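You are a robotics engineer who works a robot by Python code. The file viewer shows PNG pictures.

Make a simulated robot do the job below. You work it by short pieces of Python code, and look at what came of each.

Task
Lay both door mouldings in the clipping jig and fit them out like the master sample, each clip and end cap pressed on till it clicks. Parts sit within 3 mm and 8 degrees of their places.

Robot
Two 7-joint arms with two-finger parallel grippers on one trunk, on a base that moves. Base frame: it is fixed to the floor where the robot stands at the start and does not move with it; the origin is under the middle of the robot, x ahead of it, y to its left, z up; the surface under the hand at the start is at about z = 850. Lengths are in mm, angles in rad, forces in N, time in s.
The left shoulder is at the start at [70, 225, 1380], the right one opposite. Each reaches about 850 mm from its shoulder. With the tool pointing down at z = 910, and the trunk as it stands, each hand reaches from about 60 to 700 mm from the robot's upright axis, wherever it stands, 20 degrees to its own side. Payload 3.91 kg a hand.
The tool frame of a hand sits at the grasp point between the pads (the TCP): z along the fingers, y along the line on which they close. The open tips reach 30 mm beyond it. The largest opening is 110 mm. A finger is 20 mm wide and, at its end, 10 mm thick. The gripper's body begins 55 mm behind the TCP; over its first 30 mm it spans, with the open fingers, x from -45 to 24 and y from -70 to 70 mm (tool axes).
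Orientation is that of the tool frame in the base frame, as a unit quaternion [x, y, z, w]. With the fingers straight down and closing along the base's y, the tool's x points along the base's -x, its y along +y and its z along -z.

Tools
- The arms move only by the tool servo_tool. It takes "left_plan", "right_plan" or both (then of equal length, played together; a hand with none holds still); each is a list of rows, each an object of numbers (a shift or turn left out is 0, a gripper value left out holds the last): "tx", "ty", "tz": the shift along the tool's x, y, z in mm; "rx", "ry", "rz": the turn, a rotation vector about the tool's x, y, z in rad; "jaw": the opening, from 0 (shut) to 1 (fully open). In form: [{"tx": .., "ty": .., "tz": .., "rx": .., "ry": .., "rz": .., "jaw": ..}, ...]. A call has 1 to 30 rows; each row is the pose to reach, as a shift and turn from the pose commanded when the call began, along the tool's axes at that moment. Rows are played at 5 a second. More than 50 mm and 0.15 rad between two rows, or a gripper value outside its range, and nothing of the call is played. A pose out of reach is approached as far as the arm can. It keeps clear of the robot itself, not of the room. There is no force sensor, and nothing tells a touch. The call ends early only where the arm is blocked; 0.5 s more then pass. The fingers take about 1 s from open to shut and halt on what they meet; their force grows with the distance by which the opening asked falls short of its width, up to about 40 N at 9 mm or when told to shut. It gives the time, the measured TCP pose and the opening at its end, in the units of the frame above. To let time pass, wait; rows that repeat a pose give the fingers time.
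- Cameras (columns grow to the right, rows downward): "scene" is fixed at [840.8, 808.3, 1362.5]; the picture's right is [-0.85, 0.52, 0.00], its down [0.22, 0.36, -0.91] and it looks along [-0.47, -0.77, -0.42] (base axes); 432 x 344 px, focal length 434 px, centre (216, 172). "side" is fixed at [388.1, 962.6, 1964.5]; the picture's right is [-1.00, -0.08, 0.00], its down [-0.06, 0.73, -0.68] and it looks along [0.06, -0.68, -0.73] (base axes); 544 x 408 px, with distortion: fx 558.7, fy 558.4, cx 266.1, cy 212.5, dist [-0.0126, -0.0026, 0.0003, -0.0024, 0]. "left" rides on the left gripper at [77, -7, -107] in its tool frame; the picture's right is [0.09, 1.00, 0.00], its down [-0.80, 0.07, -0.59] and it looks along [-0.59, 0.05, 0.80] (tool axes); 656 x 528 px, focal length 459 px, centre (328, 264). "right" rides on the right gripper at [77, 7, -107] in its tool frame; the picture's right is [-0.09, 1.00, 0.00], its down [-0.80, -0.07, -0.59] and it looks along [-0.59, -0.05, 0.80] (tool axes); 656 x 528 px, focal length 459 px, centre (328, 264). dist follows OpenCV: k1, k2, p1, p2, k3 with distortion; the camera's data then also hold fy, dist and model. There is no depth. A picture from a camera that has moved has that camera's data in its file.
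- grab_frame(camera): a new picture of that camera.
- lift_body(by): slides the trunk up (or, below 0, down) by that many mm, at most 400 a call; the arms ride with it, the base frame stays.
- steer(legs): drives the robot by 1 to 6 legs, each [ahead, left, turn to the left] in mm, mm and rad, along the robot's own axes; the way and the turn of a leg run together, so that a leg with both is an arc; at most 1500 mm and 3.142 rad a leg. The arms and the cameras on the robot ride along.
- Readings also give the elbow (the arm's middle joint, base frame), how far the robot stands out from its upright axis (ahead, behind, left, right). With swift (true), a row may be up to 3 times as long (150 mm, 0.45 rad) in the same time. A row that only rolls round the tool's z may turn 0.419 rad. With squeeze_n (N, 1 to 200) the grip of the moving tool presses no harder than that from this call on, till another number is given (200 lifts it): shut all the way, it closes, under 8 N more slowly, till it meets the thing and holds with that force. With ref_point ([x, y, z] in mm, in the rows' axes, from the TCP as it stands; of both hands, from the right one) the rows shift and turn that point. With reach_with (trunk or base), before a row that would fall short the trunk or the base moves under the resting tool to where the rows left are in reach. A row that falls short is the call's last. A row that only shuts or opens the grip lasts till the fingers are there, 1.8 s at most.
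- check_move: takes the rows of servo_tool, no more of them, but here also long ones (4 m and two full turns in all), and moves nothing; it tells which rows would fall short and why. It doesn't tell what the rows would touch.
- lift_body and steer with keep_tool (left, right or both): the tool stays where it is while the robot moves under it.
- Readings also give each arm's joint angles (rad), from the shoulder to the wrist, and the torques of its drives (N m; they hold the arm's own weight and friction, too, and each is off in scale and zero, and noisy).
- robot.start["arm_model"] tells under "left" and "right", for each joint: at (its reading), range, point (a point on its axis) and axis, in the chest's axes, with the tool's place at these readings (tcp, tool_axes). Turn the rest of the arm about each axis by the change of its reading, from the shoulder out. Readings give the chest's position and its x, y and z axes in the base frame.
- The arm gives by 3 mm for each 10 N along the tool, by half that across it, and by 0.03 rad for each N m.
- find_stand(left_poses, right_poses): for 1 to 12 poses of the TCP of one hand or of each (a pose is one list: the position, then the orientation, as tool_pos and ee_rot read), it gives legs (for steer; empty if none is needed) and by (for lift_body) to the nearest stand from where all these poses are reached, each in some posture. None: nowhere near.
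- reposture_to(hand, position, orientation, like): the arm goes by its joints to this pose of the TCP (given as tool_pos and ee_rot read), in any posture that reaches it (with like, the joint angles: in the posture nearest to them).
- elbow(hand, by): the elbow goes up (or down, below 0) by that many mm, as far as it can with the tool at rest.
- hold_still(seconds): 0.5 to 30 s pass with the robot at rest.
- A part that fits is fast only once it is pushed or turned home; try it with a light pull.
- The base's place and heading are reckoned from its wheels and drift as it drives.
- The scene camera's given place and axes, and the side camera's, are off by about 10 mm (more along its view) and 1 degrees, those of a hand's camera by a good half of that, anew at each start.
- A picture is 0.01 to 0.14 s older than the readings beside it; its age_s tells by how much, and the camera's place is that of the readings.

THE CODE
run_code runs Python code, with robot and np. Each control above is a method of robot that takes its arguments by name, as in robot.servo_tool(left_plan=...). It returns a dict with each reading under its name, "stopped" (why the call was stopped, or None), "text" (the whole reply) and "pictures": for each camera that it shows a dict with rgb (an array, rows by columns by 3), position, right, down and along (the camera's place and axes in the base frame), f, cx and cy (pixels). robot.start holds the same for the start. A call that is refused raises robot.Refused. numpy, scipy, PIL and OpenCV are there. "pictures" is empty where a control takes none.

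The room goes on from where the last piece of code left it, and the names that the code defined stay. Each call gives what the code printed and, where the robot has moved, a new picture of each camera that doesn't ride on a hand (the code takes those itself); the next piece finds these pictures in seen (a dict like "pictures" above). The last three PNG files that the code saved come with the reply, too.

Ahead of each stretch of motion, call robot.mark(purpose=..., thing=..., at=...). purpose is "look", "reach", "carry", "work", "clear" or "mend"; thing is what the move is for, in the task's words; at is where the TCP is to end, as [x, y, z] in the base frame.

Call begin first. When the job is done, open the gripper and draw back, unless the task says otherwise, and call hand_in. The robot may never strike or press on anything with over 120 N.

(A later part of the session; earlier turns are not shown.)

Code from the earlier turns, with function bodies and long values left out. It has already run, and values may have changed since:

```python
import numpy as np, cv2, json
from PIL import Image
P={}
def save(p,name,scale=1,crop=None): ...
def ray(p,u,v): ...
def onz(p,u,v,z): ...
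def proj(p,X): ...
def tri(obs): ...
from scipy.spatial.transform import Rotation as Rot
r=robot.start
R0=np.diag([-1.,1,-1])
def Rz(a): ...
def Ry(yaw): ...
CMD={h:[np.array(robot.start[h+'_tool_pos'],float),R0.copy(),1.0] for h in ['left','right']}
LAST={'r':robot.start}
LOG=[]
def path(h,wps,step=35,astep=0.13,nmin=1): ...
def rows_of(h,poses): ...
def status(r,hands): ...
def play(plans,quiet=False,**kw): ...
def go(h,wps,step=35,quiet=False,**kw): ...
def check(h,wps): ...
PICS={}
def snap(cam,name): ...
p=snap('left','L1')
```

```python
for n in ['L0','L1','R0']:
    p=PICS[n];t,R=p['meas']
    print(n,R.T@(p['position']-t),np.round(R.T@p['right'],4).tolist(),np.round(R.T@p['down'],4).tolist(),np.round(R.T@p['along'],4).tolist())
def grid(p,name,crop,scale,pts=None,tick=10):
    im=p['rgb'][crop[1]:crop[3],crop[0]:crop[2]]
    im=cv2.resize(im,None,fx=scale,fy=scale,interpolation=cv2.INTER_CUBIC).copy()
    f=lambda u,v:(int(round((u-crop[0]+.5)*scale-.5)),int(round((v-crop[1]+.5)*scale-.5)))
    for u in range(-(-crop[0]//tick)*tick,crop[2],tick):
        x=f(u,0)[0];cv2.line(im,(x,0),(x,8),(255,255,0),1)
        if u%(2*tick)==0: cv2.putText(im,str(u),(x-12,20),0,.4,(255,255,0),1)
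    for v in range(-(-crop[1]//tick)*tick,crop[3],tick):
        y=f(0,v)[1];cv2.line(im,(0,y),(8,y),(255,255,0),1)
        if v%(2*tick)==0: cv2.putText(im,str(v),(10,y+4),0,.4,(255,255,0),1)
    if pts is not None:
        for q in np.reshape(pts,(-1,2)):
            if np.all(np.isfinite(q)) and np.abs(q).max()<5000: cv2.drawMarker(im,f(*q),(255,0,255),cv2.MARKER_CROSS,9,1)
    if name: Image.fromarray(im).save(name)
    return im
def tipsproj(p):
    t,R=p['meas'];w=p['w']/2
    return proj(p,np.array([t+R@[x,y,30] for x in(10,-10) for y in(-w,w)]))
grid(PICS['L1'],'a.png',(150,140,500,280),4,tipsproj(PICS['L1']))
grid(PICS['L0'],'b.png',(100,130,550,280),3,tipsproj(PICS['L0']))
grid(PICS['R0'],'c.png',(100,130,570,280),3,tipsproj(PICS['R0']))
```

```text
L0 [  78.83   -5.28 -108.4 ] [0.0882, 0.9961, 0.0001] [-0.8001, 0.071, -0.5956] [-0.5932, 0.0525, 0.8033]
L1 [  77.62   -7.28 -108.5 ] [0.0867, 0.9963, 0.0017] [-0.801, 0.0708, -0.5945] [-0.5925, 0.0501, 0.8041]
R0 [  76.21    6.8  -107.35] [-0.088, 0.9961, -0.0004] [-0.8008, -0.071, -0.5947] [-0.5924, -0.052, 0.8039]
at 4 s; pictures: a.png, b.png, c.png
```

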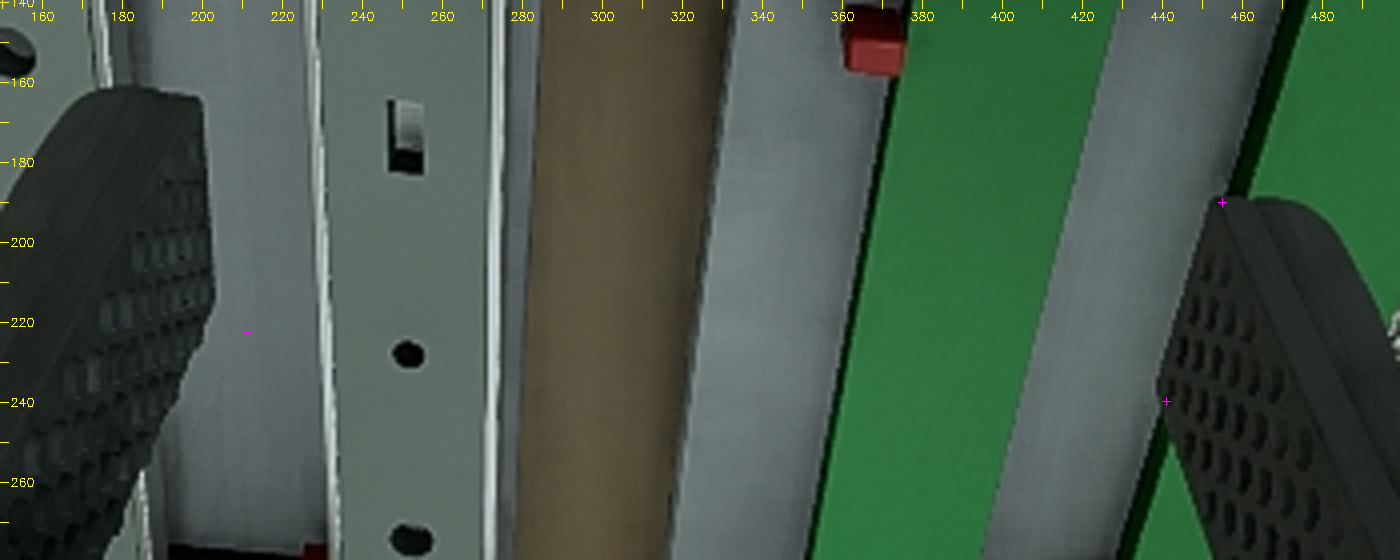

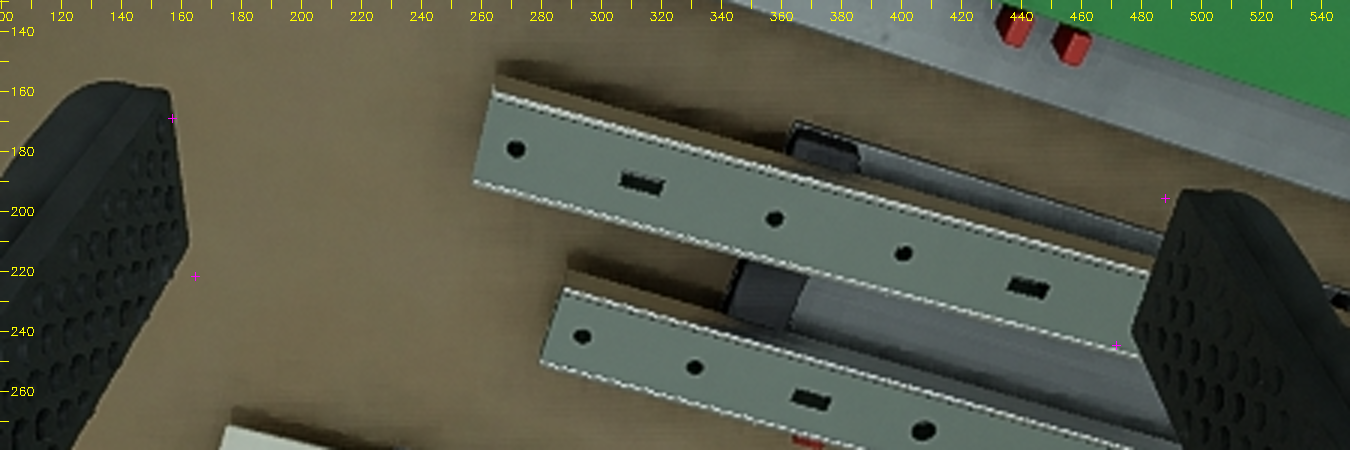

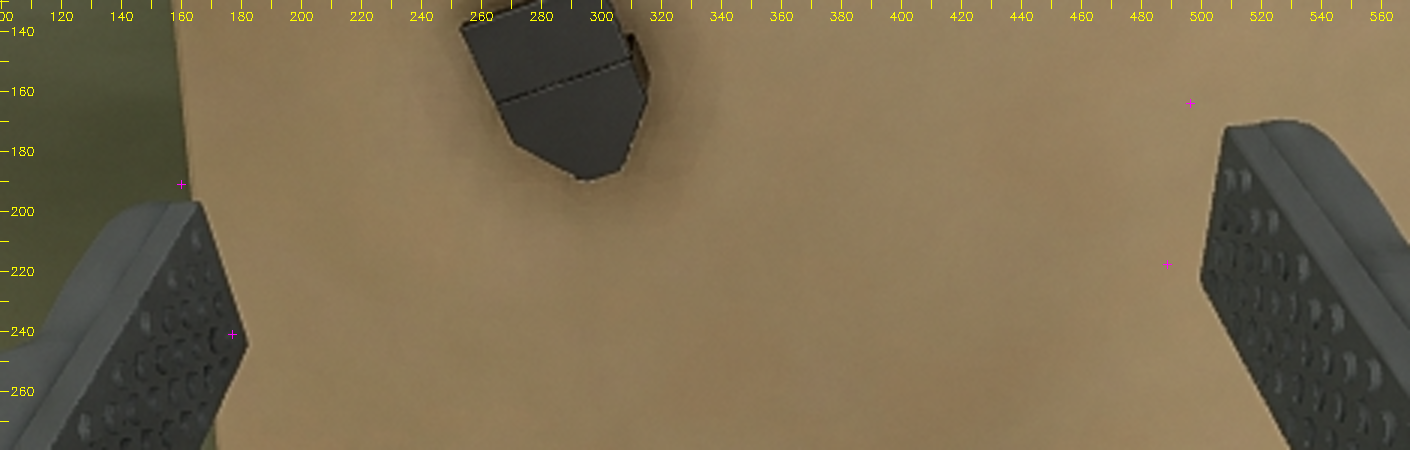

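```python
from scipy.optimize import least_squares
def hole(p,u,v,r=9,ry=None,thr=22,dbg=False):
    ry=ry or r
    s=6;u0=int(round(u))-r;v0=max(0,int(round(v))-ry)
    im=p['rgb'][v0:int(round(v))+ry+1,u0:u0+2*r+1].astype(np.float32)
    big=cv2.resize(im,None,fx=s,fy=s,interpolation=cv2.INTER_CUBIC)
    bord=np.concatenate([im[0],im[-1],im[:,0],im[:,-1]]);bg=np.median(bord,0)
    d=np.linalg.norm(big-bg,axis=2)
    t=max(thr,0.4*d.max())
    m=(d>t).astype(np.uint8)
    n,lab,st,ce=cv2.connectedComponentsWithStats(m)
    keep=[i for i in range(1,n) if st[i,4]>30 and st[i,0]>0 and st[i,1]>0 and st[i,0]+st[i,2]<m.shape[1] and st[i,1]+st[i,3]<m.shape[0]]
    if not keep: return None
    pts=np.argwhere(np.isin(lab,keep))[:,::-1].astype(np.int32)
    h=cv2.convexHull(pts);M=cv2.moments(h)
    return np.array([(M['m10']/M['m00']+.5)/s-.5+u0,(M['m01']/M['m00']+.5)/s-.5+v0])
OBS={}   # (pic,pt)->(u,v,sigma)
def addholes(n,d,r=9,sig=0.4,ry=None):
    for k,(u,v) in d.items():
        c=hole(PICS[n],u,v,r,ry)
        print(n,k,c, None if c is None else c-[u,v])
        if c is not None and np.linalg.norm(c-[u,v])<2.5: OBS[n,k]=(c[0],c[1],sig)
addholes('L0',dict(A0=(271.5,179.3),A1=(313.5,190.8),A2=(357.8,202.4),A3=(400.8,214),A4=(442.3,225.5),A8=(596,267),A9=(628.7,275.5),B0=(293.7,241.7),B1=(331.2,252),B2=(370,262.7),B3=(407.5,273),B4=(444,283.5),B5=(479,293.3)),r=10,ry=7)
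addholes('L1',dict(A2=(249.3,32.7),A3=(250,110),A4=(251,173.7),A5=(251.7,228),A6=(252.5,274.5),A7=(253,315),B2=(144,86.5),B3=(151.7,152.5)),r=11,ry=16)
addholes('S0',{k:(50+(u+.5)/3-.5,60+(v+.5)/3-.5) for k,(u,v) in dict(A0=(684,406),A1=(673,439),A2=(659,477),A3=(645,516),A4=(629,557),A5=(613,601),A6=(597,646),A7=(580,692),A8=(561,743),A9=(544,791),B0=(602,422),B1=(587,455),B2=(570,492),B3=(552,531),B4=(533,571),B5=(514,614),B6=(493,657),B7=(473,702)).items()},r=4,ry=5)
addholes('C0',{k:(10+(u+.5)/4-.5,120+(v+.5)/4-.5) for k,(u,v) in dict(A1=(654,298),A2=(674,333),A3=(698,369),A4=(722,409),A5=(749,452),A6=(778,499),A7=(810,552),A8=(845,610),A9=(880,667),B1=(560,347),B2=(575,385),B3=(591,425),B4=(609,470),B5=(629,519),B6=(651,571),B7=(672,627)).items()},r=4,ry=4)
grid(PICS['L1'],'a.png',(320,0,500,180),6)
grid(PICS['L1'],'b.png',(300,260,480,360),6)
grid(PICS['L0'],'c.png',(480,60,656,240),6)
```

```text
L0 A0 [271.58 179.3 ] [ 0.08 -0.  ]
L0 A1 [313.55 190.73] [ 0.05 -0.07]
L0 A2 [357.82 202.56] [0.02 0.16]
L0 A3 [400.8  214.11] [-0.    0.11]
L0 A4 [442.42 225.47] [ 0.12 -0.03]
L0 A8 [595.8  266.76] [-0.2  -0.24]
L0 A9 [628.27 275.53] [-0.43  0.03]
L0 B0 [293.7  241.75] [-0.    0.05]
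L0 B1 [331.17 252.06] [-0.03  0.06]
L0 B2 [369.99 262.83] [-0.01  0.13]
L0 B3 [407.43 273.24] [-0.07  0.24]
L0 B4 [443.74 283.36] [-0.26 -0.14]
L0 B5 [478.82 293.09] [-0.18 -0.21]
L1 A2 [248.7   32.95] [-0.6   0.25]
L1 A3 [249.46 110.56] [-0.54  0.56]
L1 A4 [250.16 175.8 ] [-0.84  2.1 ]
L1 A5 [251.7  228.21] [0.   0.21]
L1 A6 [252.45 274.7 ] [-0.05  0.2 ]
L1 A7 [253.05 314.76] [ 0.05 -0.24]
L1 B2 [142.94  87.93] [-1.06  1.43]
L1 B3 [151.52 152.83] [-0.18  0.33]
S0 A0 [278.06 194.9 ] [ 0.39 -0.1 ]
S0 A1 [274.   205.83] [-0.   -0.17]
S0 A2 [269.35 218.5 ] [ 0.01 -0.17]
S0 A3 [264.43 231.7 ] [-0.24  0.03]
S0 A4 [259.46 245.28] [ 0.13 -0.06]
S0 A5 [254.01 260.01] [0.01 0.01]
S0 A6 [248.55 274.86] [-0.11 -0.14]
S0 A7 [243.07 289.68] [ 0.07 -0.65]
S0 A8 [236.61 307.33] [-0.06 -0.01]
S0 A9 [230.75 323.24] [-0.25 -0.09]
S0 B0 [250.48 200.16] [ 0.15 -0.17]
S0 B1 [245.35 211.35] [0.01 0.02]
S0 B2 [239.57 223.58] [-0.09 -0.08]
S0 B3 [233.68 236.56] [ 0.01 -0.1 ]
S0 B4 [227.41 250.16] [0.07 0.16]
S0 B5 [221.   264.31] [ 0.   -0.02]
S0 B6 [214.15 278.68] [0.15 0.02]
S0 B7 [207.47 293.47] [ 0.14 -0.2 ]
C0 A1 [173.11 194.1 ] [-0.02 -0.02]
C0 A2 [178.11 202.86] [-0.01 -0.01]
C0 A3 [184.01 211.92] [-0.11  0.05]
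C0 A4 [190.11 221.93] [-0.01  0.05]
C0 A5 [196.83 232.69] [-0.05  0.06]
C0 A6 [204.09 244.66] [-0.03  0.29]
C0 A7 [211.98 257.73] [-0.14  0.11]
C0 A8 [220.81 272.18] [-0.06  0.05]
C0 A9 [229.67 286.51] [0.04 0.13]
C0 B1 [149.51 206.48] [-0.12  0.1 ]
C0 B2 [153.47 215.97] [0.09 0.1 ]
C0 B3 [157.41 226.06] [0.04 0.18]
C0 B4 [162.1 237.2] [0.23 0.08]
C0 B5 [166.86 249.36] [-0.02 -0.01]
C0 B6 [172.22 262.49] [-0.15  0.12]
C0 B7 [177.64 276.24] [ 0.01 -0.14]
at 4 s; pictures: a.png, b.png, c.png
```

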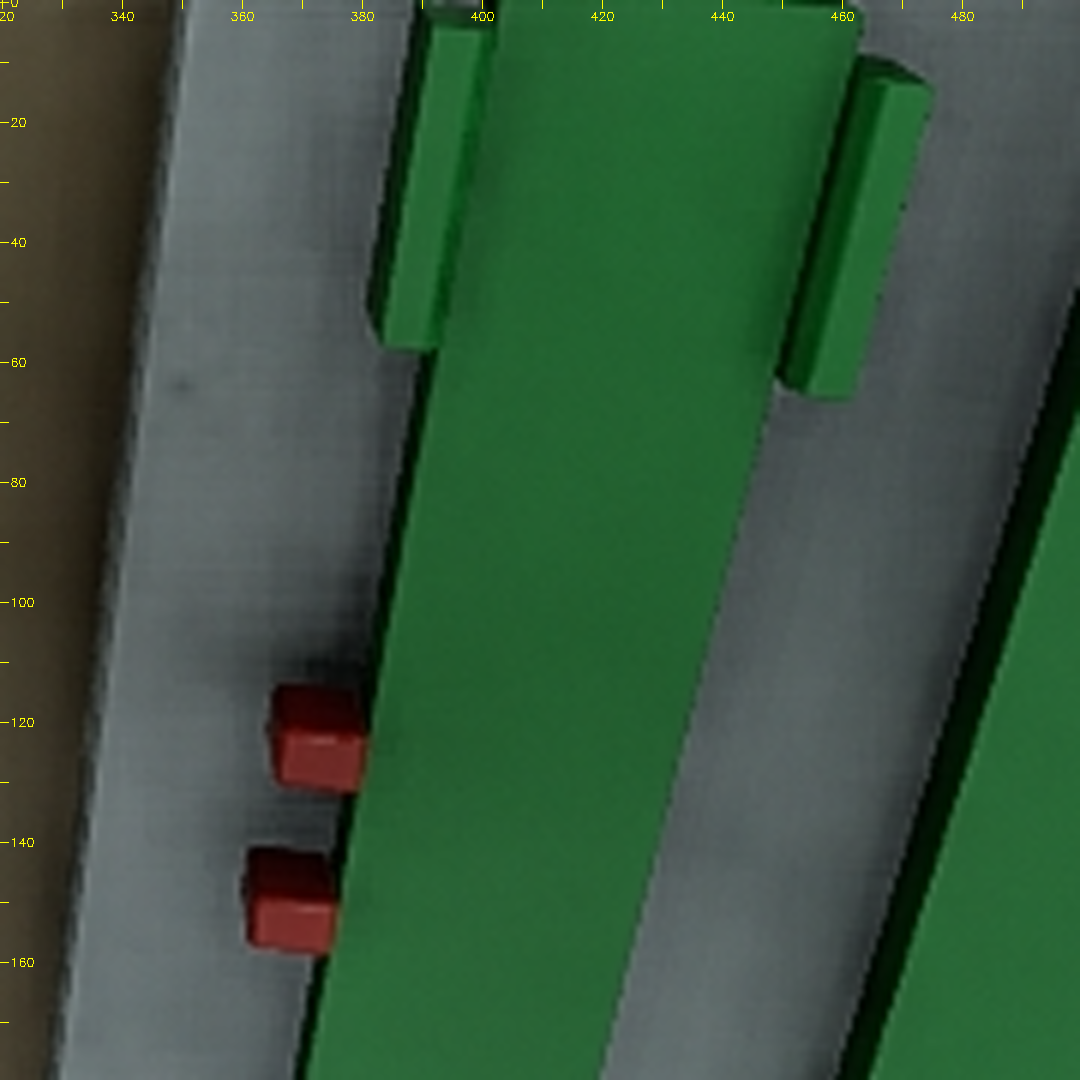

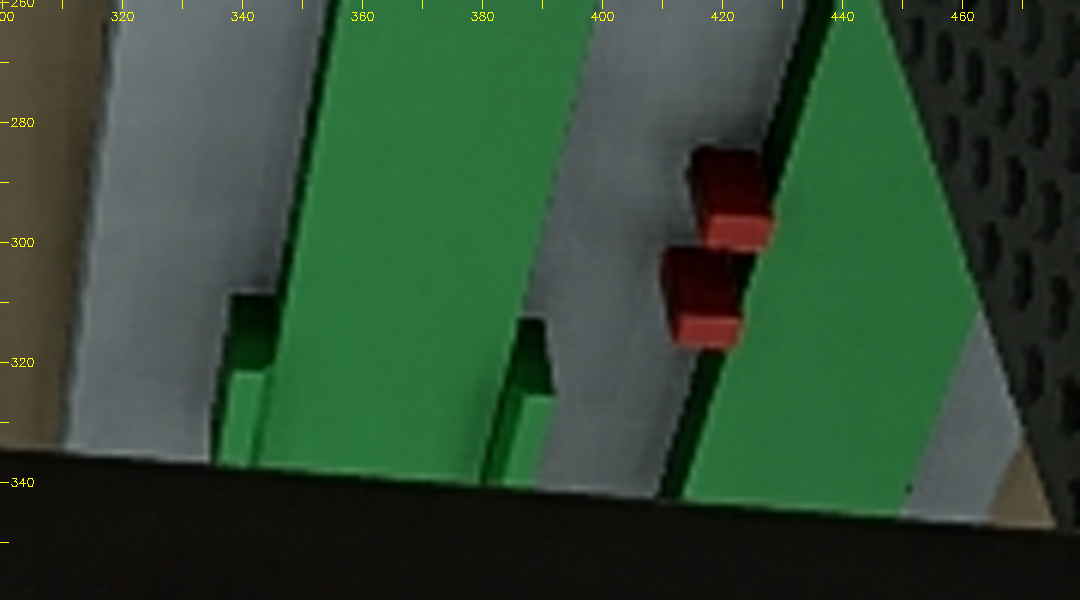

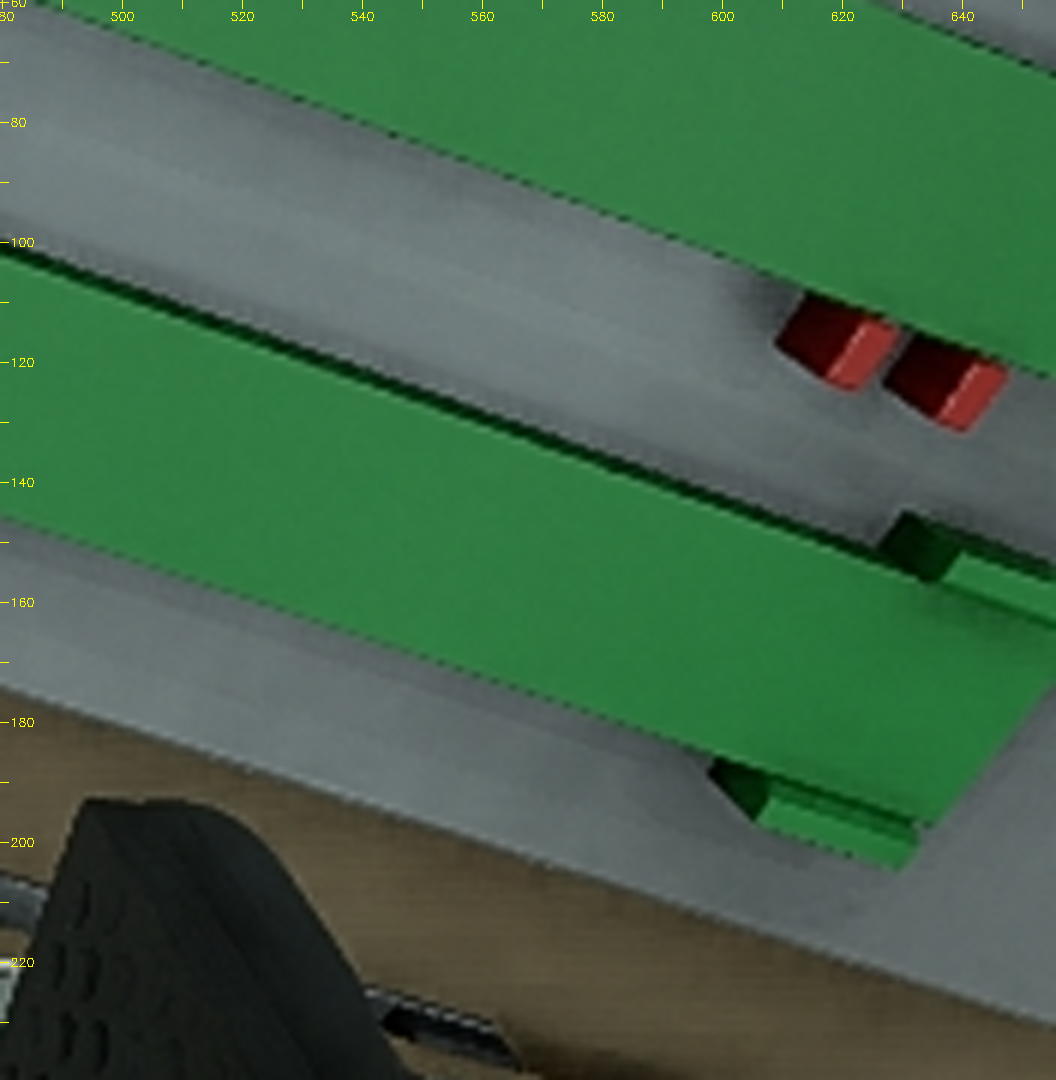

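```python
def zp(X,Y,crop,s): return (crop[0]+(X+.5)/s-.5,crop[1]+(Y+.5)/s-.5)
def add(n,d,crop=(0,0),s=1,sig=0.6):
    for k,(X,Y) in d.items(): OBS[n,k]=zp(X,Y,crop,s)+(sig,)
OBS['L1','A4']=(251,173.7,.5);OBS['L1','B2']=(144,86.5,.6);OBS['L1','A2']=(249.0,32.7,.6);OBS['L1','A3']=(249.8,110.1,.6)
add('L1',dict(FS1=(320,762),FS2=(292,927),Wa=(428,25),Wb=(490,27),Wc=(437,350),Wd=(383,347),We=(884,76),Wf=(934,88),Wg=(852,399),Wh=(803,396),spot=(181,385)),(320,0),6)
add('L1',dict(FL1=(737,232),FL2=(707,331),Wi=(231,370),Wj=(268,371),Wk=(518,394),Wl=(553,395)),(300,260),6)
add('L0',dict(FL1=(863,354),FL2=(972,396),Wi=(757,821),Wj=(771,795),Wk=(942,584),Wl=(962,555)),(480,60),6)
add('L0',dict(FS1=(798,558),FS2=(875,584),Wa=(497,469),Wb=(504,445),Wc=(628,484),Wd=(618,510),We=(570,273),Wf=(580,246),Wg=(710,290),Wh=(702,317),spot=(620,569)),(240,0),4)
FING={'L0':[(156,159.5),(162.5,210.5),(493.5,192.5),(476.5,239.5)],'L1':[(199.8,163.5),(203,214),(452.7,188.5),(438.7,236.5)],'R0':[(166.5,196.5),(182.3,245),(507.8,172),(499.7,223)]}
def ortho(M):
    U,s,V=np.linalg.svd(M);return U@V
NOM={'left':(np.array([77.,-7,-107]),ortho(np.array([[.0872,.9962,0],[-.8010,.0701,-.5946],[-.5923,.0518,.8040]]).T)),
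     'right':(np.array([77.,7,-107]),ortho(np.array([[-.0872,.9962,0],[-.8010,-.0701,-.5946],[-.5923,-.0518,.8040]]).T))}
def camR(p): return ortho(np.array([p['right'],p['down'],p['along']]).T)
def toolpose0(p):
    # mean of the tool reading and of the camera's place
    t,R=p['meas'];c,Rc=NOM[p['cam']]
    R2=camR(p)@Rc.T;Rm=ortho(R+R2)
    return (t+p['position']-Rm@c)/2,Rm
CAL={c:np.zeros(6) for c in['left','right','side','scene']}
DP={};PT={}
def mount(c,cal=None):
    d=CAL[c] if cal is None else cal;t,R=NOM[c]
    return t+d[:3],R@Rot.from_rotvec(d[3:]/1000).as_matrix()
def toolpose(n,dp=None):
    p=PICS[n]
    if 'tp0' not in p: p['tp0']=toolpose0(p)
    t,R=p['tp0'];d=DP.get(n,np.zeros(6)) if dp is None else dp
    return t+d[:3],Rot.from_rotvec(d[3:]/1000).as_matrix()@R
def mk(p,o,Rc):
    q={k:p[k] for k in('f','cx','cy','fy','dist','rgb') if k in p}
    q.update(position=o,right=Rc[:,0],down=Rc[:,1],along=Rc[:,2]);return q
def cam(n,cal=None,dp=None):
    p=PICS[n];c=p['cam']
    if c in NOM:
        t,R=toolpose(n,dp);m,Rm=mount(c,cal);return mk(p,t+R@m,R@Rm)
    d=CAL[c] if cal is None else cal
    return mk(p,p['position']+d[:3],camR(p)@Rot.from_rotvec(d[3:]/1000).as_matrix())
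def toolcam(n,cal=None):
    p=PICS[n];return mk(p,*mount(p['cam'],cal))
FLAT=[]
def BA(verbose=True,sp=0.6,sr=1.5):
    cnt={}
    for (n,k) in OBS: cnt.setdefault(k,[]).append(n)
    pts=[k for k in cnt if len(cnt[k])>1]
    pics=sorted({n for (n,k) in OBS if k in pts});hp=[n for n in pics if PICS[n]['cam'] in NOM]
    for k in pts:
        if k not in PT: PT[k]=tri([(cam(n),)+OBS[n,k][:2] for n in cnt[k]])[0]
    cs=list(CAL);x0=np.concatenate([CAL[c] for c in cs]+[DP.get(n,np.zeros(6)) for n in hp]+[PT[k] for k in pts])
    idx={n:[i for i,k in enumerate(pts) if (n,k) in OBS] for n in pics}
    uv={n:np.array([OBS[n,pts[i]] for i in idx[n]]) for n in pics}
    def un(x): return dict(zip(cs,x[:24].reshape(4,6))),dict(zip(hp,x[24:24+6*len(hp)].reshape(-1,6))),x[24+6*len(hp):].reshape(-1,3)
    def f(x,show=False):
        cal,dp,X=un(x);res=[]
        for c in cs: res.append(cal[c]/([4,4,4,9,9,9] if c in NOM else [12,12,12,17,17,17]))
        for n in hp: res.append(dp[n]/[sp,sp,sp,sr,sr,sr])
        for n in pics:
            e=proj(cam(n,cal[PICS[n]['cam']],dp.get(n)),X[idx[n]])-uv[n][:,:2];res.append((e/uv[n][:,2:]).ravel())
            if show: print(n,'rms %.2f'%np.sqrt((e**2).mean()),{pts[i]:np.round(q,1).tolist() for i,q in zip(idx[n],e) if np.abs(q).max()>1},dp.get(n))
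        for n,q in FING.items():
            w=PICS[n]['w']/2;e=proj(toolcam(n,cal[PICS[n]['cam']]),np.array([[10,-w,30],[-10,-w,30],[10,w,30],[-10,w,30]]))-np.array(q);res.append(e.ravel()/1.0)
            if show: print('fing',n,e.ravel())
        for g in FLAT:
            ii=[pts.index(k) for k in g if k in pts]
            if len(ii)>1: res.append((X[ii,2]-X[ii,2].mean())/0.15)
        return np.concatenate(res)
    s=least_squares(f,x0,loss='soft_l1',f_scale=2.0,x_scale=1.0,max_nfev=40)
    cal,dp,X=un(s.x);CAL.update(cal);DP.update(dp);PT.update(dict(zip(pts,X)))
    if verbose:
        f(s.x,True)
        C=np.linalg.inv(s.jac.T@s.jac);sd=np.sqrt(np.diag(C))
        for i,c in enumerate(cs): print(c,CAL[c],'sd',sd[6*i:6*i+6])
    return s
FLAT=[['A%d'%i for i in range(10)]+['B%d'%i for i in range(8)],['FS1','FS2','FL1','FL2'],['W'+c for c in 'abcdefghijkl']]
s=BA()
for k in sorted(PT): print(k,PT[k])
```

```text
C0 rms 0.10 {} None
L0 rms 0.20 {} [-0.16  0.41  0.02  0.48 -0.08 -0.04]
L1 rms 0.17 {} [ 0.18 -0.4  -0.03 -0.3  -0.34  0.23]
S0 rms 0.16 {} None
fing L0 [-0.27 -1.37  0.29  1.91  0.3  -1.29 -0.58  1.5 ]
fing L1 [ 0.49 -1.01  0.95  2.17 -0.29 -1.34 -1.22  0.99]
fing R0 [-0.14 -0.67  0.58  0.94  0.09 -1.54 -0.56  1.36]
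left [ -0.85   0.86   0.68  -8.24   4.74 -16.66] sd [0.42 0.51 0.4  2.52 2.96 2.66]
right [ 0.3  -2.72  2.85 -2.83 -0.79 -5.18] sd [1.16 1.44 0.78 8.38 8.18 3.61]
side [-2.07 -4.76 -9.46 -0.12  4.32 -3.  ] sd [8.4  6.86 9.9  6.07 5.77 5.9 ]
scene [-6.31  1.12 10.82  8.62 -9.98 14.04] sd [5.65 5.33 5.83 4.77 5.03 6.21]
A0 [ 433.61 -100.61  880.71]
A1 [441.65 -58.61 880.73]
A2 [450.26 -12.83 880.71]
A3 [459.13  33.32 880.72]
A4 [467.83  79.18 880.72]
A5 [476.67 125.33 880.71]
A6 [485.44 171.41 880.72]
A7 [494.14 216.99 880.75]
A8 [503.13 263.71 880.7 ]
A9 [511.17 305.84 880.71]
B0 [505.25 -74.63 880.71]
B1 [514.59 -33.   880.7 ]
B2 [524.5  11.5 880.7]
B3 [534.66  56.11 880.7 ]
B4 [544.68 100.79 880.7 ]
B5 [554.75 145.36 880.69]
B6 [564.92 189.7  880.71]
B7 [574.54 232.03 880.71]
FL1 [340.71 214.62 878.13]
FL2 [345.01 234.26 878.14]
FS1 [377.61  53.69 878.12]
FS2 [381.84  73.34 878.13]
Wa [363.95 -19.58 880.18]
Wb [358.05 -18.82 880.19]
Wc [363.75  10.33 880.19]
Wd [369.53   9.38 880.21]
We [319.8  -10.65 880.22]
Wf [314.64  -9.17 880.2 ]
Wg [320.52  19.57 880.2 ]
Wh [325.81  18.82 880.21]
Wi [417.61 233.87 880.19]
Wj [412.33 234.12 880.21]
Wk [373.95 243.33 880.19]
Wl [368.78 243.96 880.2 ]
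spot [390.37  15.51 862.11]
at 4 s; pictures: none, as the robot has not moved
```

```python
def frame(o,ang):
    a=np.radians(ang);return np.array([o[0],o[1],0.]),np.array([np.sin(a),np.cos(a),0]),np.array([np.cos(a),-np.sin(a),0])
def W(F,u,v,z): return F[0]+F[1]*u+F[2]*v+np.array([0,0,z])
def UV(F,X): d=np.asarray(X)-F[0];return np.array([d@F[1],d@F[2],d[2]])
def orth(p,F,z,ur,vr,s=5,name=None,pts=None,gain=1,tick=10):
    us=np.arange(ur[0],ur[1],1/s);vs=np.arange(vr[0],vr[1],1/s)
    U,V=np.meshgrid(us,vs)
    X=F[0]+U[...,None]*F[1]+V[...,None]*F[2]+np.array([0,0,z])
    q=proj(p,X).astype(np.float32)
    im=cv2.remap(p['rgb'],q[...,0],q[...,1],cv2.INTER_CUBIC)
    if gain!=1: im=(255*(im/255.)**(1/gain)).astype(np.uint8)
    if tick:
      for u in range(int(np.ceil(ur[0]/tick))*tick,int(ur[1]),tick):
        x=int(round((u-ur[0])*s));cv2.line(im,(x,0),(x,7),(255,255,0),1)
        if u%(2*tick)==0: cv2.putText(im,str(u),(x-10,19),0,.4,(255,255,0),1)
      for v in range(int(np.ceil(vr[0]/tick))*tick,int(vr[1]),tick):
        y=int(round((v-vr[0])*s));cv2.line(im,(0,y),(7,y),(255,255,0),1);cv2.putText(im,str(v),(9,y+4),0,.4,(255,255,0),1)
    if pts is not None:
        for a in np.reshape(pts,(-1,2)): cv2.drawMarker(im,(int(round((a[0]-ur[0])*s)),int(round((a[1]-vr[0])*s))),(255,0,255),cv2.MARKER_CROSS,9,1)
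    if name: Image.fromarray(im).save(name)
    return im
def fitline(ks):
    X=np.array([PT[k][:2] for k in ks]);d=np.linalg.svd(X-X.mean(0))[2][0];d*=np.sign(d[1])
    ang=np.degrees(np.arctan2(d[0],d[1]));F=frame(X.mean(0),ang)
    c=(UV(F,PT[ks[0]])[0]+UV(F,PT[ks[-1]])[0])/2
    return frame(W(F,c,0,0),ang),ang
FA,angA=fitline(['A%d'%i for i in range(10)]);FB,angB=fitline(['B%d'%i for i in range(8)])
print(FA[0],angA,FB[0],angB)
print([UV(FA,PT['A%d'%i])[:2] for i in range(10)]);print([UV(FB,PT['B%d'%i])[:2] for i in range(8)])
FJ=frame((PT['Wb']+PT['Wc']+PT['We']+PT['Wh'])/4,12.08)
for k in PT:
    if k[0] in 'FW': print(k,UV(FJ,PT[k]))
a=np.vstack([orth(cam(n),FA,880.7,(-240,240),(-35,35),3) for n in['L0','L1','S0','C0']]);Image.fromarray(a).save('a.png')
a=np.vstack([orth(cam(n),FB,880.7,(-240,240),(-35,35),3) for n in['L0','L1','S0','C0']]);Image.fromarray(a).save('b.png')
a=np.vstack([orth(cam(n),FJ,872,(-90,390),(-110,40),2.6) for n in['L0','L1','S0']]);Image.fromarray(a).save('c.png')
```

```text
[472.35 102.62   0.  ] 10.80267515819832 [539.79  78.73   0.  ] 12.73225129716915
[array([-206.89,    0.04]), array([-164.13,    0.06]), array([-117.55,   -0.06]), array([-70.55,   0.  ]), array([-23.87,  -0.05]), array([23.12, -0.01]), array([70.02, -0.03]), array([116.43,  -0.04]), array([164.01,   0.05]), array([206.89,   0.04])]
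[array([-157.2 ,    0.11]), array([-114.53,    0.04]), array([-68.95,  -0.1 ]), array([-23.19,  -0.02]), array([22.6 , -0.09]), array([68.3 , -0.09]), array([113.79,   0.05]), array([157.2 ,   0.11])]
FS1 [ 60.06  23.72 878.12]
FS2 [ 80.16  23.74 878.13]
Wa [-14.45  25.69 880.18]
Wb [-14.94  19.76 880.19]
Wc [ 14.76  19.23 880.19]
Wd [ 15.04  25.08 880.21]
We [-14.95 -19.35 880.22]
Wf [-14.58 -24.7  880.2 ]
Wg [ 14.75 -24.97 880.2 ]
Wh [ 15.13 -19.64 880.21]
FL1 [209.7  -46.05 878.13]
FL2 [229.81 -45.96 878.14]
Wi [244.62  25.12 880.19]
Wj [243.76  19.9  880.21]
Wk [244.73 -19.55 880.19]
Wl [244.27 -24.74 880.2 ]
at 4 s; pictures: a.png, b.png, c.png
```

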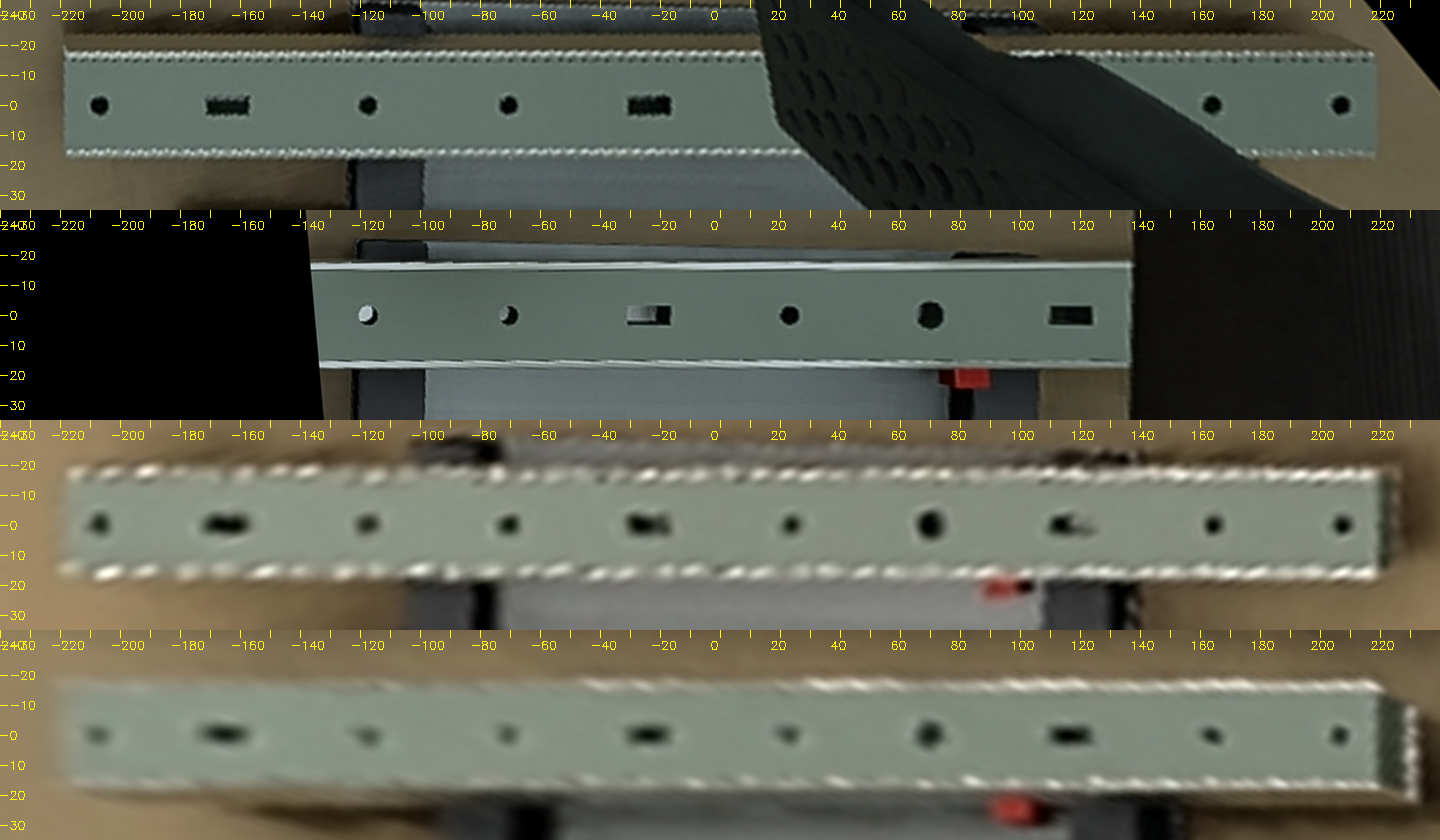

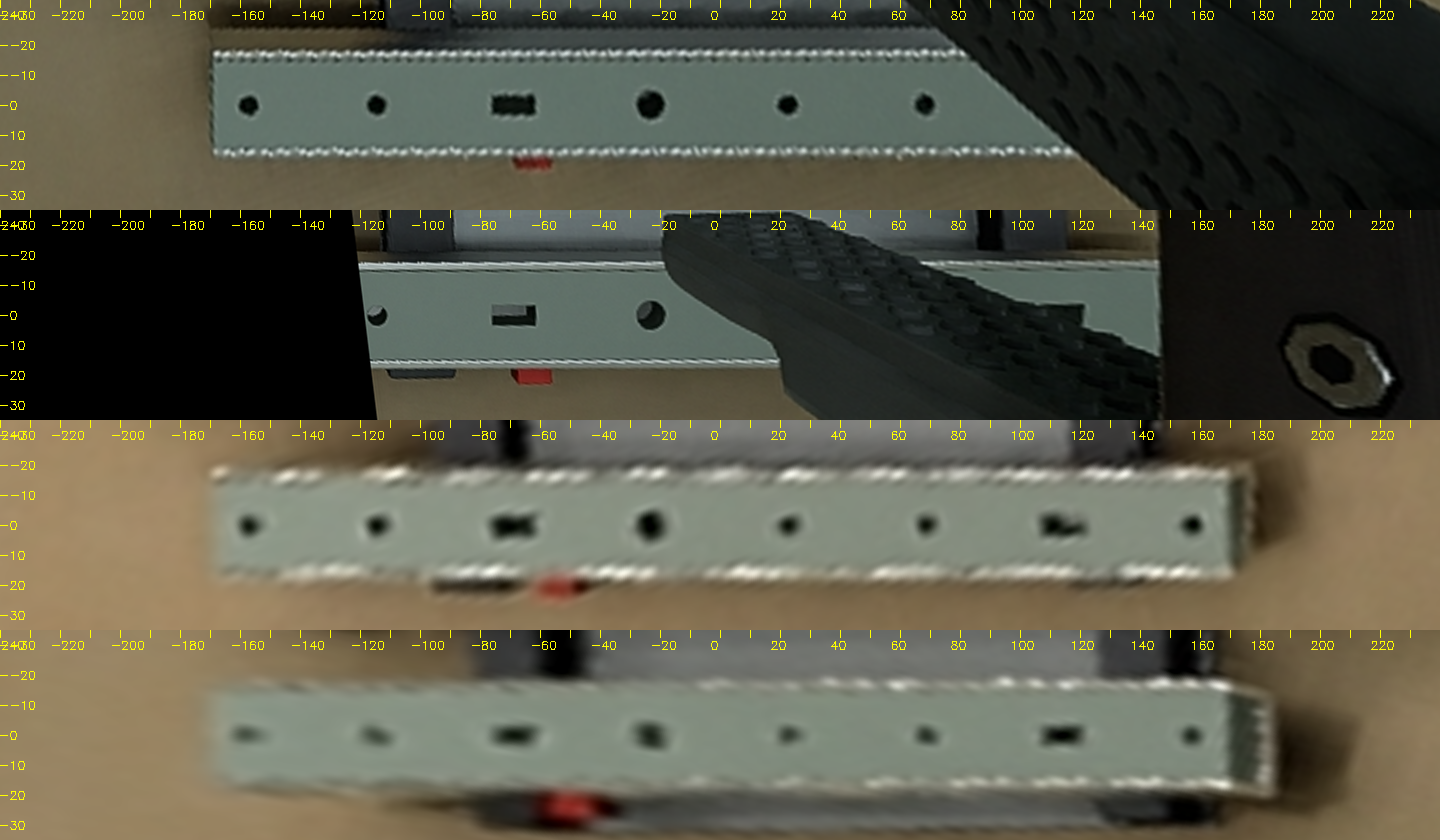

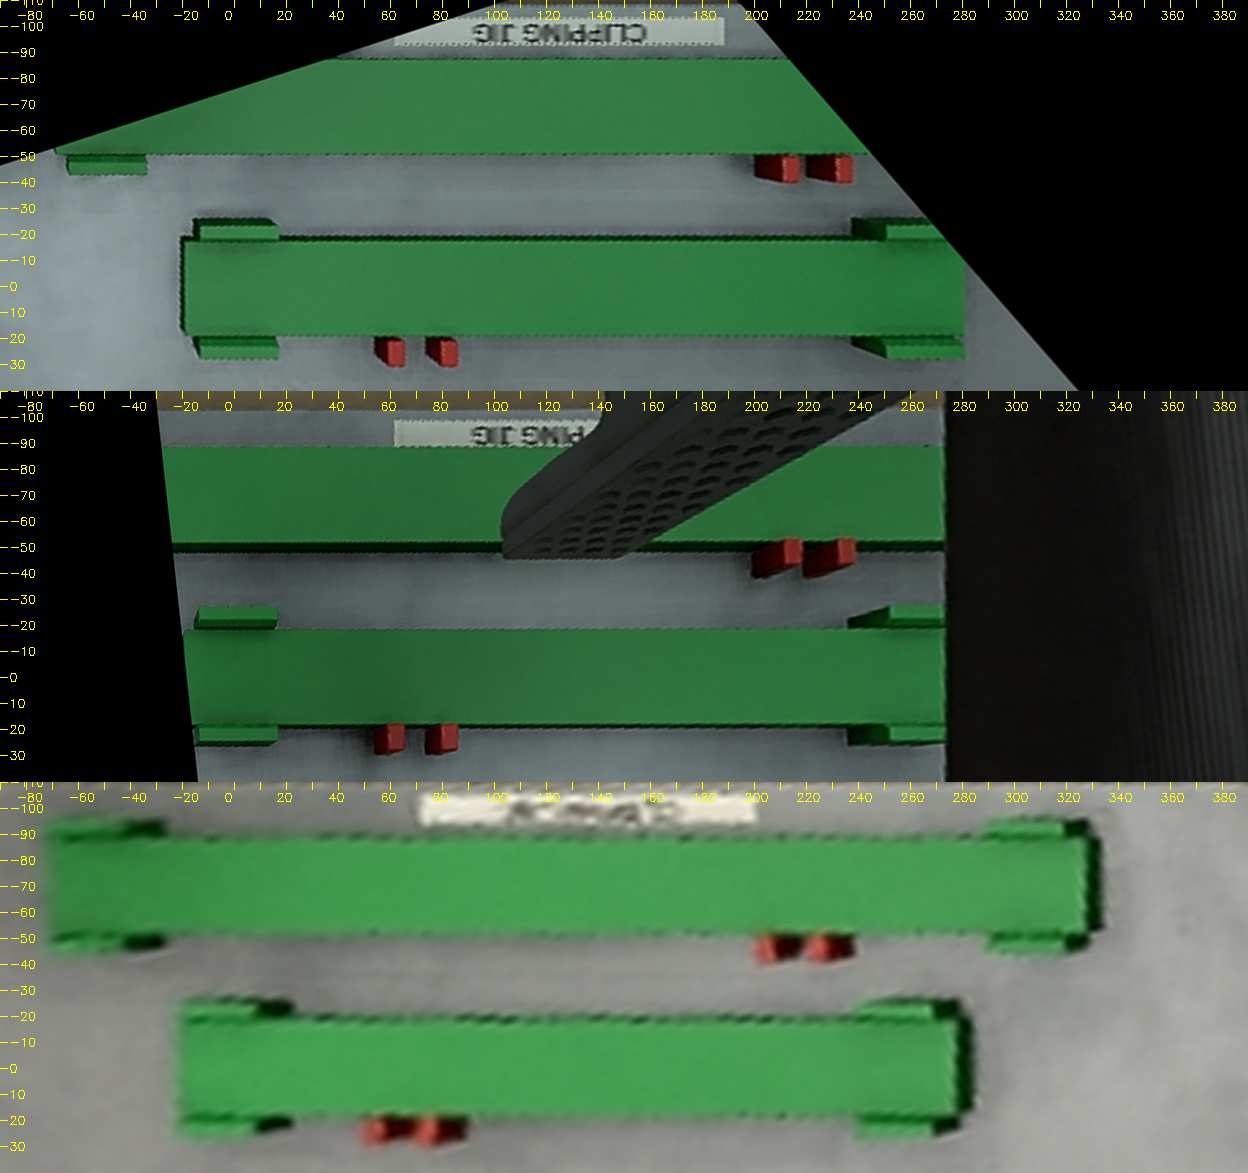

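```python
OFF={'left':np.array([-0.3,2.5,0.5]),'right':np.zeros(3)}
tA=W(FA,0,0,901.5)
robot.mark(purpose='reach',thing='long door moulding',at=tA.tolist())
go('left',[(tA+[-8,-10,70]-OFF['left'],90-angA,0.5),(tA+[0,0,24]-OFF['left'],90-angA,0.48,22)])
p=snap('left','L2')
grid(p,'a.png',(0,0,656,400),2,proj(cam('L2'),np.array([PT[k] for k in PT])))
def rel(n):
    t,R=toolpose(n);p=PICS[n]
    print(n,'est-cmd',t-p['cmd'][0],'rot mrad',Rot.from_matrix(R@p['cmd'][1].T).as_rotvec()*1000)
for n in['L0','L1','L2']: rel(n)
```

```text
left t=6.4 cmd [472.65 100.12 925.  ] meas-cmd [-1.85  2.18  0.6 ] rot mrad [ 4.36  1.01 -4.04] w 52.8 stopped: None
L0 est-cmd [-1.04  1.29  0.75] rot mrad [2.47 3.31 0.5 ]
L1 est-cmd [-0.19  3.06  0.92] rot mrad [-0.13  1.6   4.05]
L2 est-cmd [-2.46  2.1   1.39] rot mrad [ 3.72  2.18 -2.09]
at 6 s; pictures: scene, side, a.png
```

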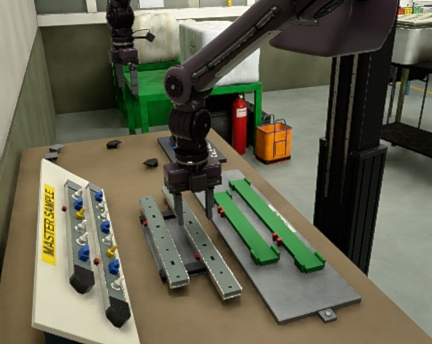

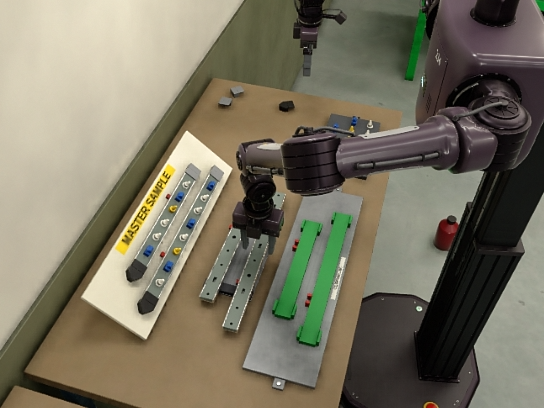

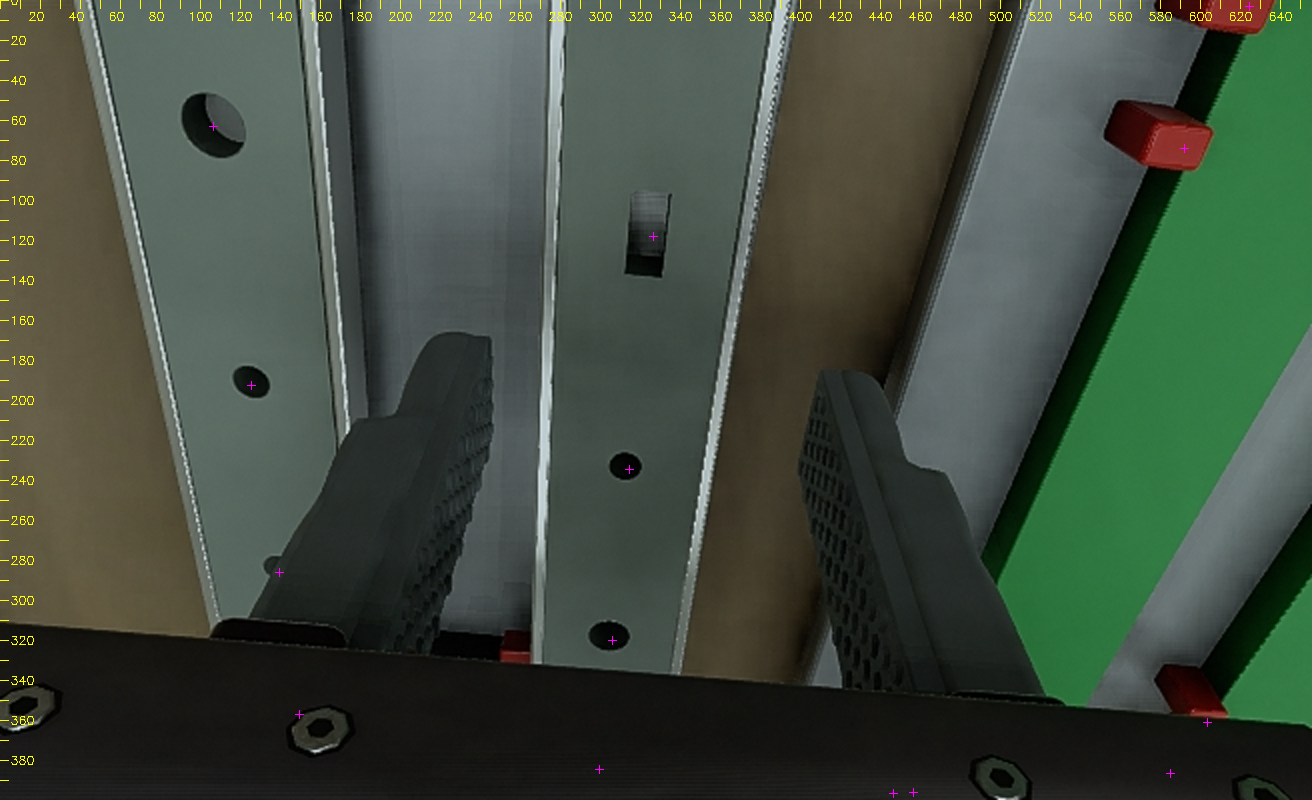

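```python
add('L2',dict(A4=((632+672+661+625)/4,(190+194+277+273)/4+2),A5=(625,465.5),A6=(609,635),B3=(213.5,125.5),B4=(251.5,381.5),FS2=(1180,146)),(0,0),2,0.6)
addholes('L2',dict(A5=(312.3,232.6),A6=(304.3,317.3),B4=(125.5,190.5)),r=12,ry=11)
im1=grid(PICS['L2'],None,(230,155,270,235),8);im2=grid(PICS['L2'],None,(385,175,425,255),8);im3=grid(PICS['L2'],None,(300,80,350,160),8)
Image.fromarray(np.hstack([im1,im2,im3])).save('a.png')
s=BA();rel('L2')
FA,angA=fitline(['A%d'%i for i in range(10)]);print(FA[0],angA,PT['A4'][2],UV(FA,toolpose('L2')[0]))
```

```text
L2 A5 [312.19 232.64] [-0.11  0.04]
L2 A6 [304.1  317.47] [-0.2   0.17]
L2 B4 [125.28 190.49] [-0.22 -0.01]
C0 rms 0.10 {} None
L0 rms 0.21 {} [-0.25  0.35 -0.06  0.5   0.05 -0.07]
L1 rms 0.20 {} [ 0.38 -0.44 -0.16 -0.42 -0.25  0.02]
L2 rms 0.10 {} [-0.1   0.06  0.22  0.19 -0.15  0.17]
S0 rms 0.17 {} None
fing L0 [-0.24 -1.32  0.32  1.99  0.3  -1.35 -0.54  1.49]
fing L1 [ 0.5  -0.97  0.97  2.24 -0.3  -1.38 -1.19  0.99]
fing R0 [-0.14 -0.67  0.58  0.94  0.09 -1.54 -0.56  1.36]
left [ -1.02   0.92   0.57  -6.89   4.43 -16.35] sd [0.37 0.42 0.38 2.05 2.38 2.57]
right [ 0.3  -2.72  2.85 -2.83 -0.79 -5.18] sd [1.16 1.44 0.78 8.38 8.18 3.61]
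side [-1.89  0.76 -7.8   0.64  4.18 -2.34] sd [8.35 5.13 9.53 5.87 5.72 5.67]
scene [ -4.09   5.48  10.67   8.39 -10.34  15.09] sd [5.26 3.68 5.76 4.72 4.8  6.08]
L2 est-cmd [-2.56  2.16  1.6 ] rot mrad [ 3.91  2.03 -1.92]
[473.23 103.33   0.  ] 10.815726426330711 878.0854118550425 [ -1.63  -2.89 926.6 ]
at 6 s; pictures: a.png
```

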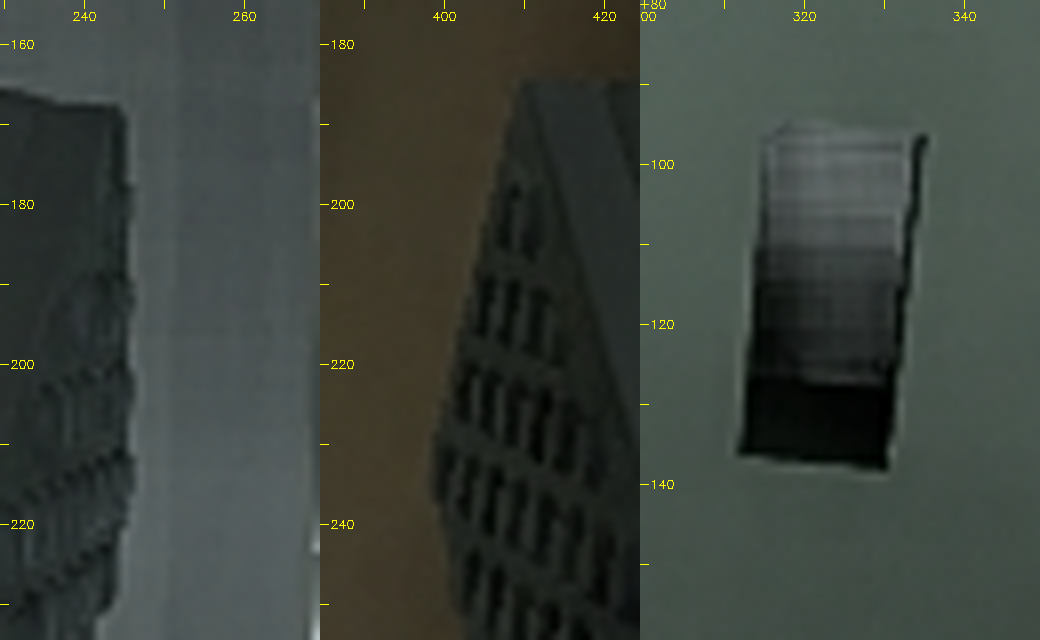

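```python
FING['L2']=[(245,168),(246.3,216),(409.7,184.7),(398.7,234)]
s=BA(False)
FA,angA=fitline(['A%d'%i for i in range(10)]);FB,angB=fitline(['B%d'%i for i in range(8)]);zM=PT['A4'][2]
t,R=toolpose('L2');OFF['left']=t-CMD['left'][0];print(OFF,zM)
tA=W(FA,0,0,zM+20.7)
robot.mark(purpose='reach',thing='long door moulding',at=tA.tolist())
g=tA-OFF['left']
go('left',[(g+[0,0,10],90-angA,None),(g,None,None,6),(g,None,0.0)])
p=snap('left','L3');rel('L3')
grid(p,'a.png',(0,0,656,400),2,proj(cam('L3'),np.array([PT[k] for k in PT])))
```

```text
{'left': array([-2.57,  2.18,  1.62]), 'right': array([0., 0., 0.])} 877.9202257785378
left t=8.1 cmd [475.83 101.24 897.  ] meas-cmd [-1.53  2.76 -0.6 ] rot mrad [ 4.36  1.01 -4.72] w 35.7 stopped: None
L3 est-cmd [-2.15  2.62  0.14] rot mrad [ 3.73  1.4  -3.87]
at 8 s; pictures: scene, side, a.png
```

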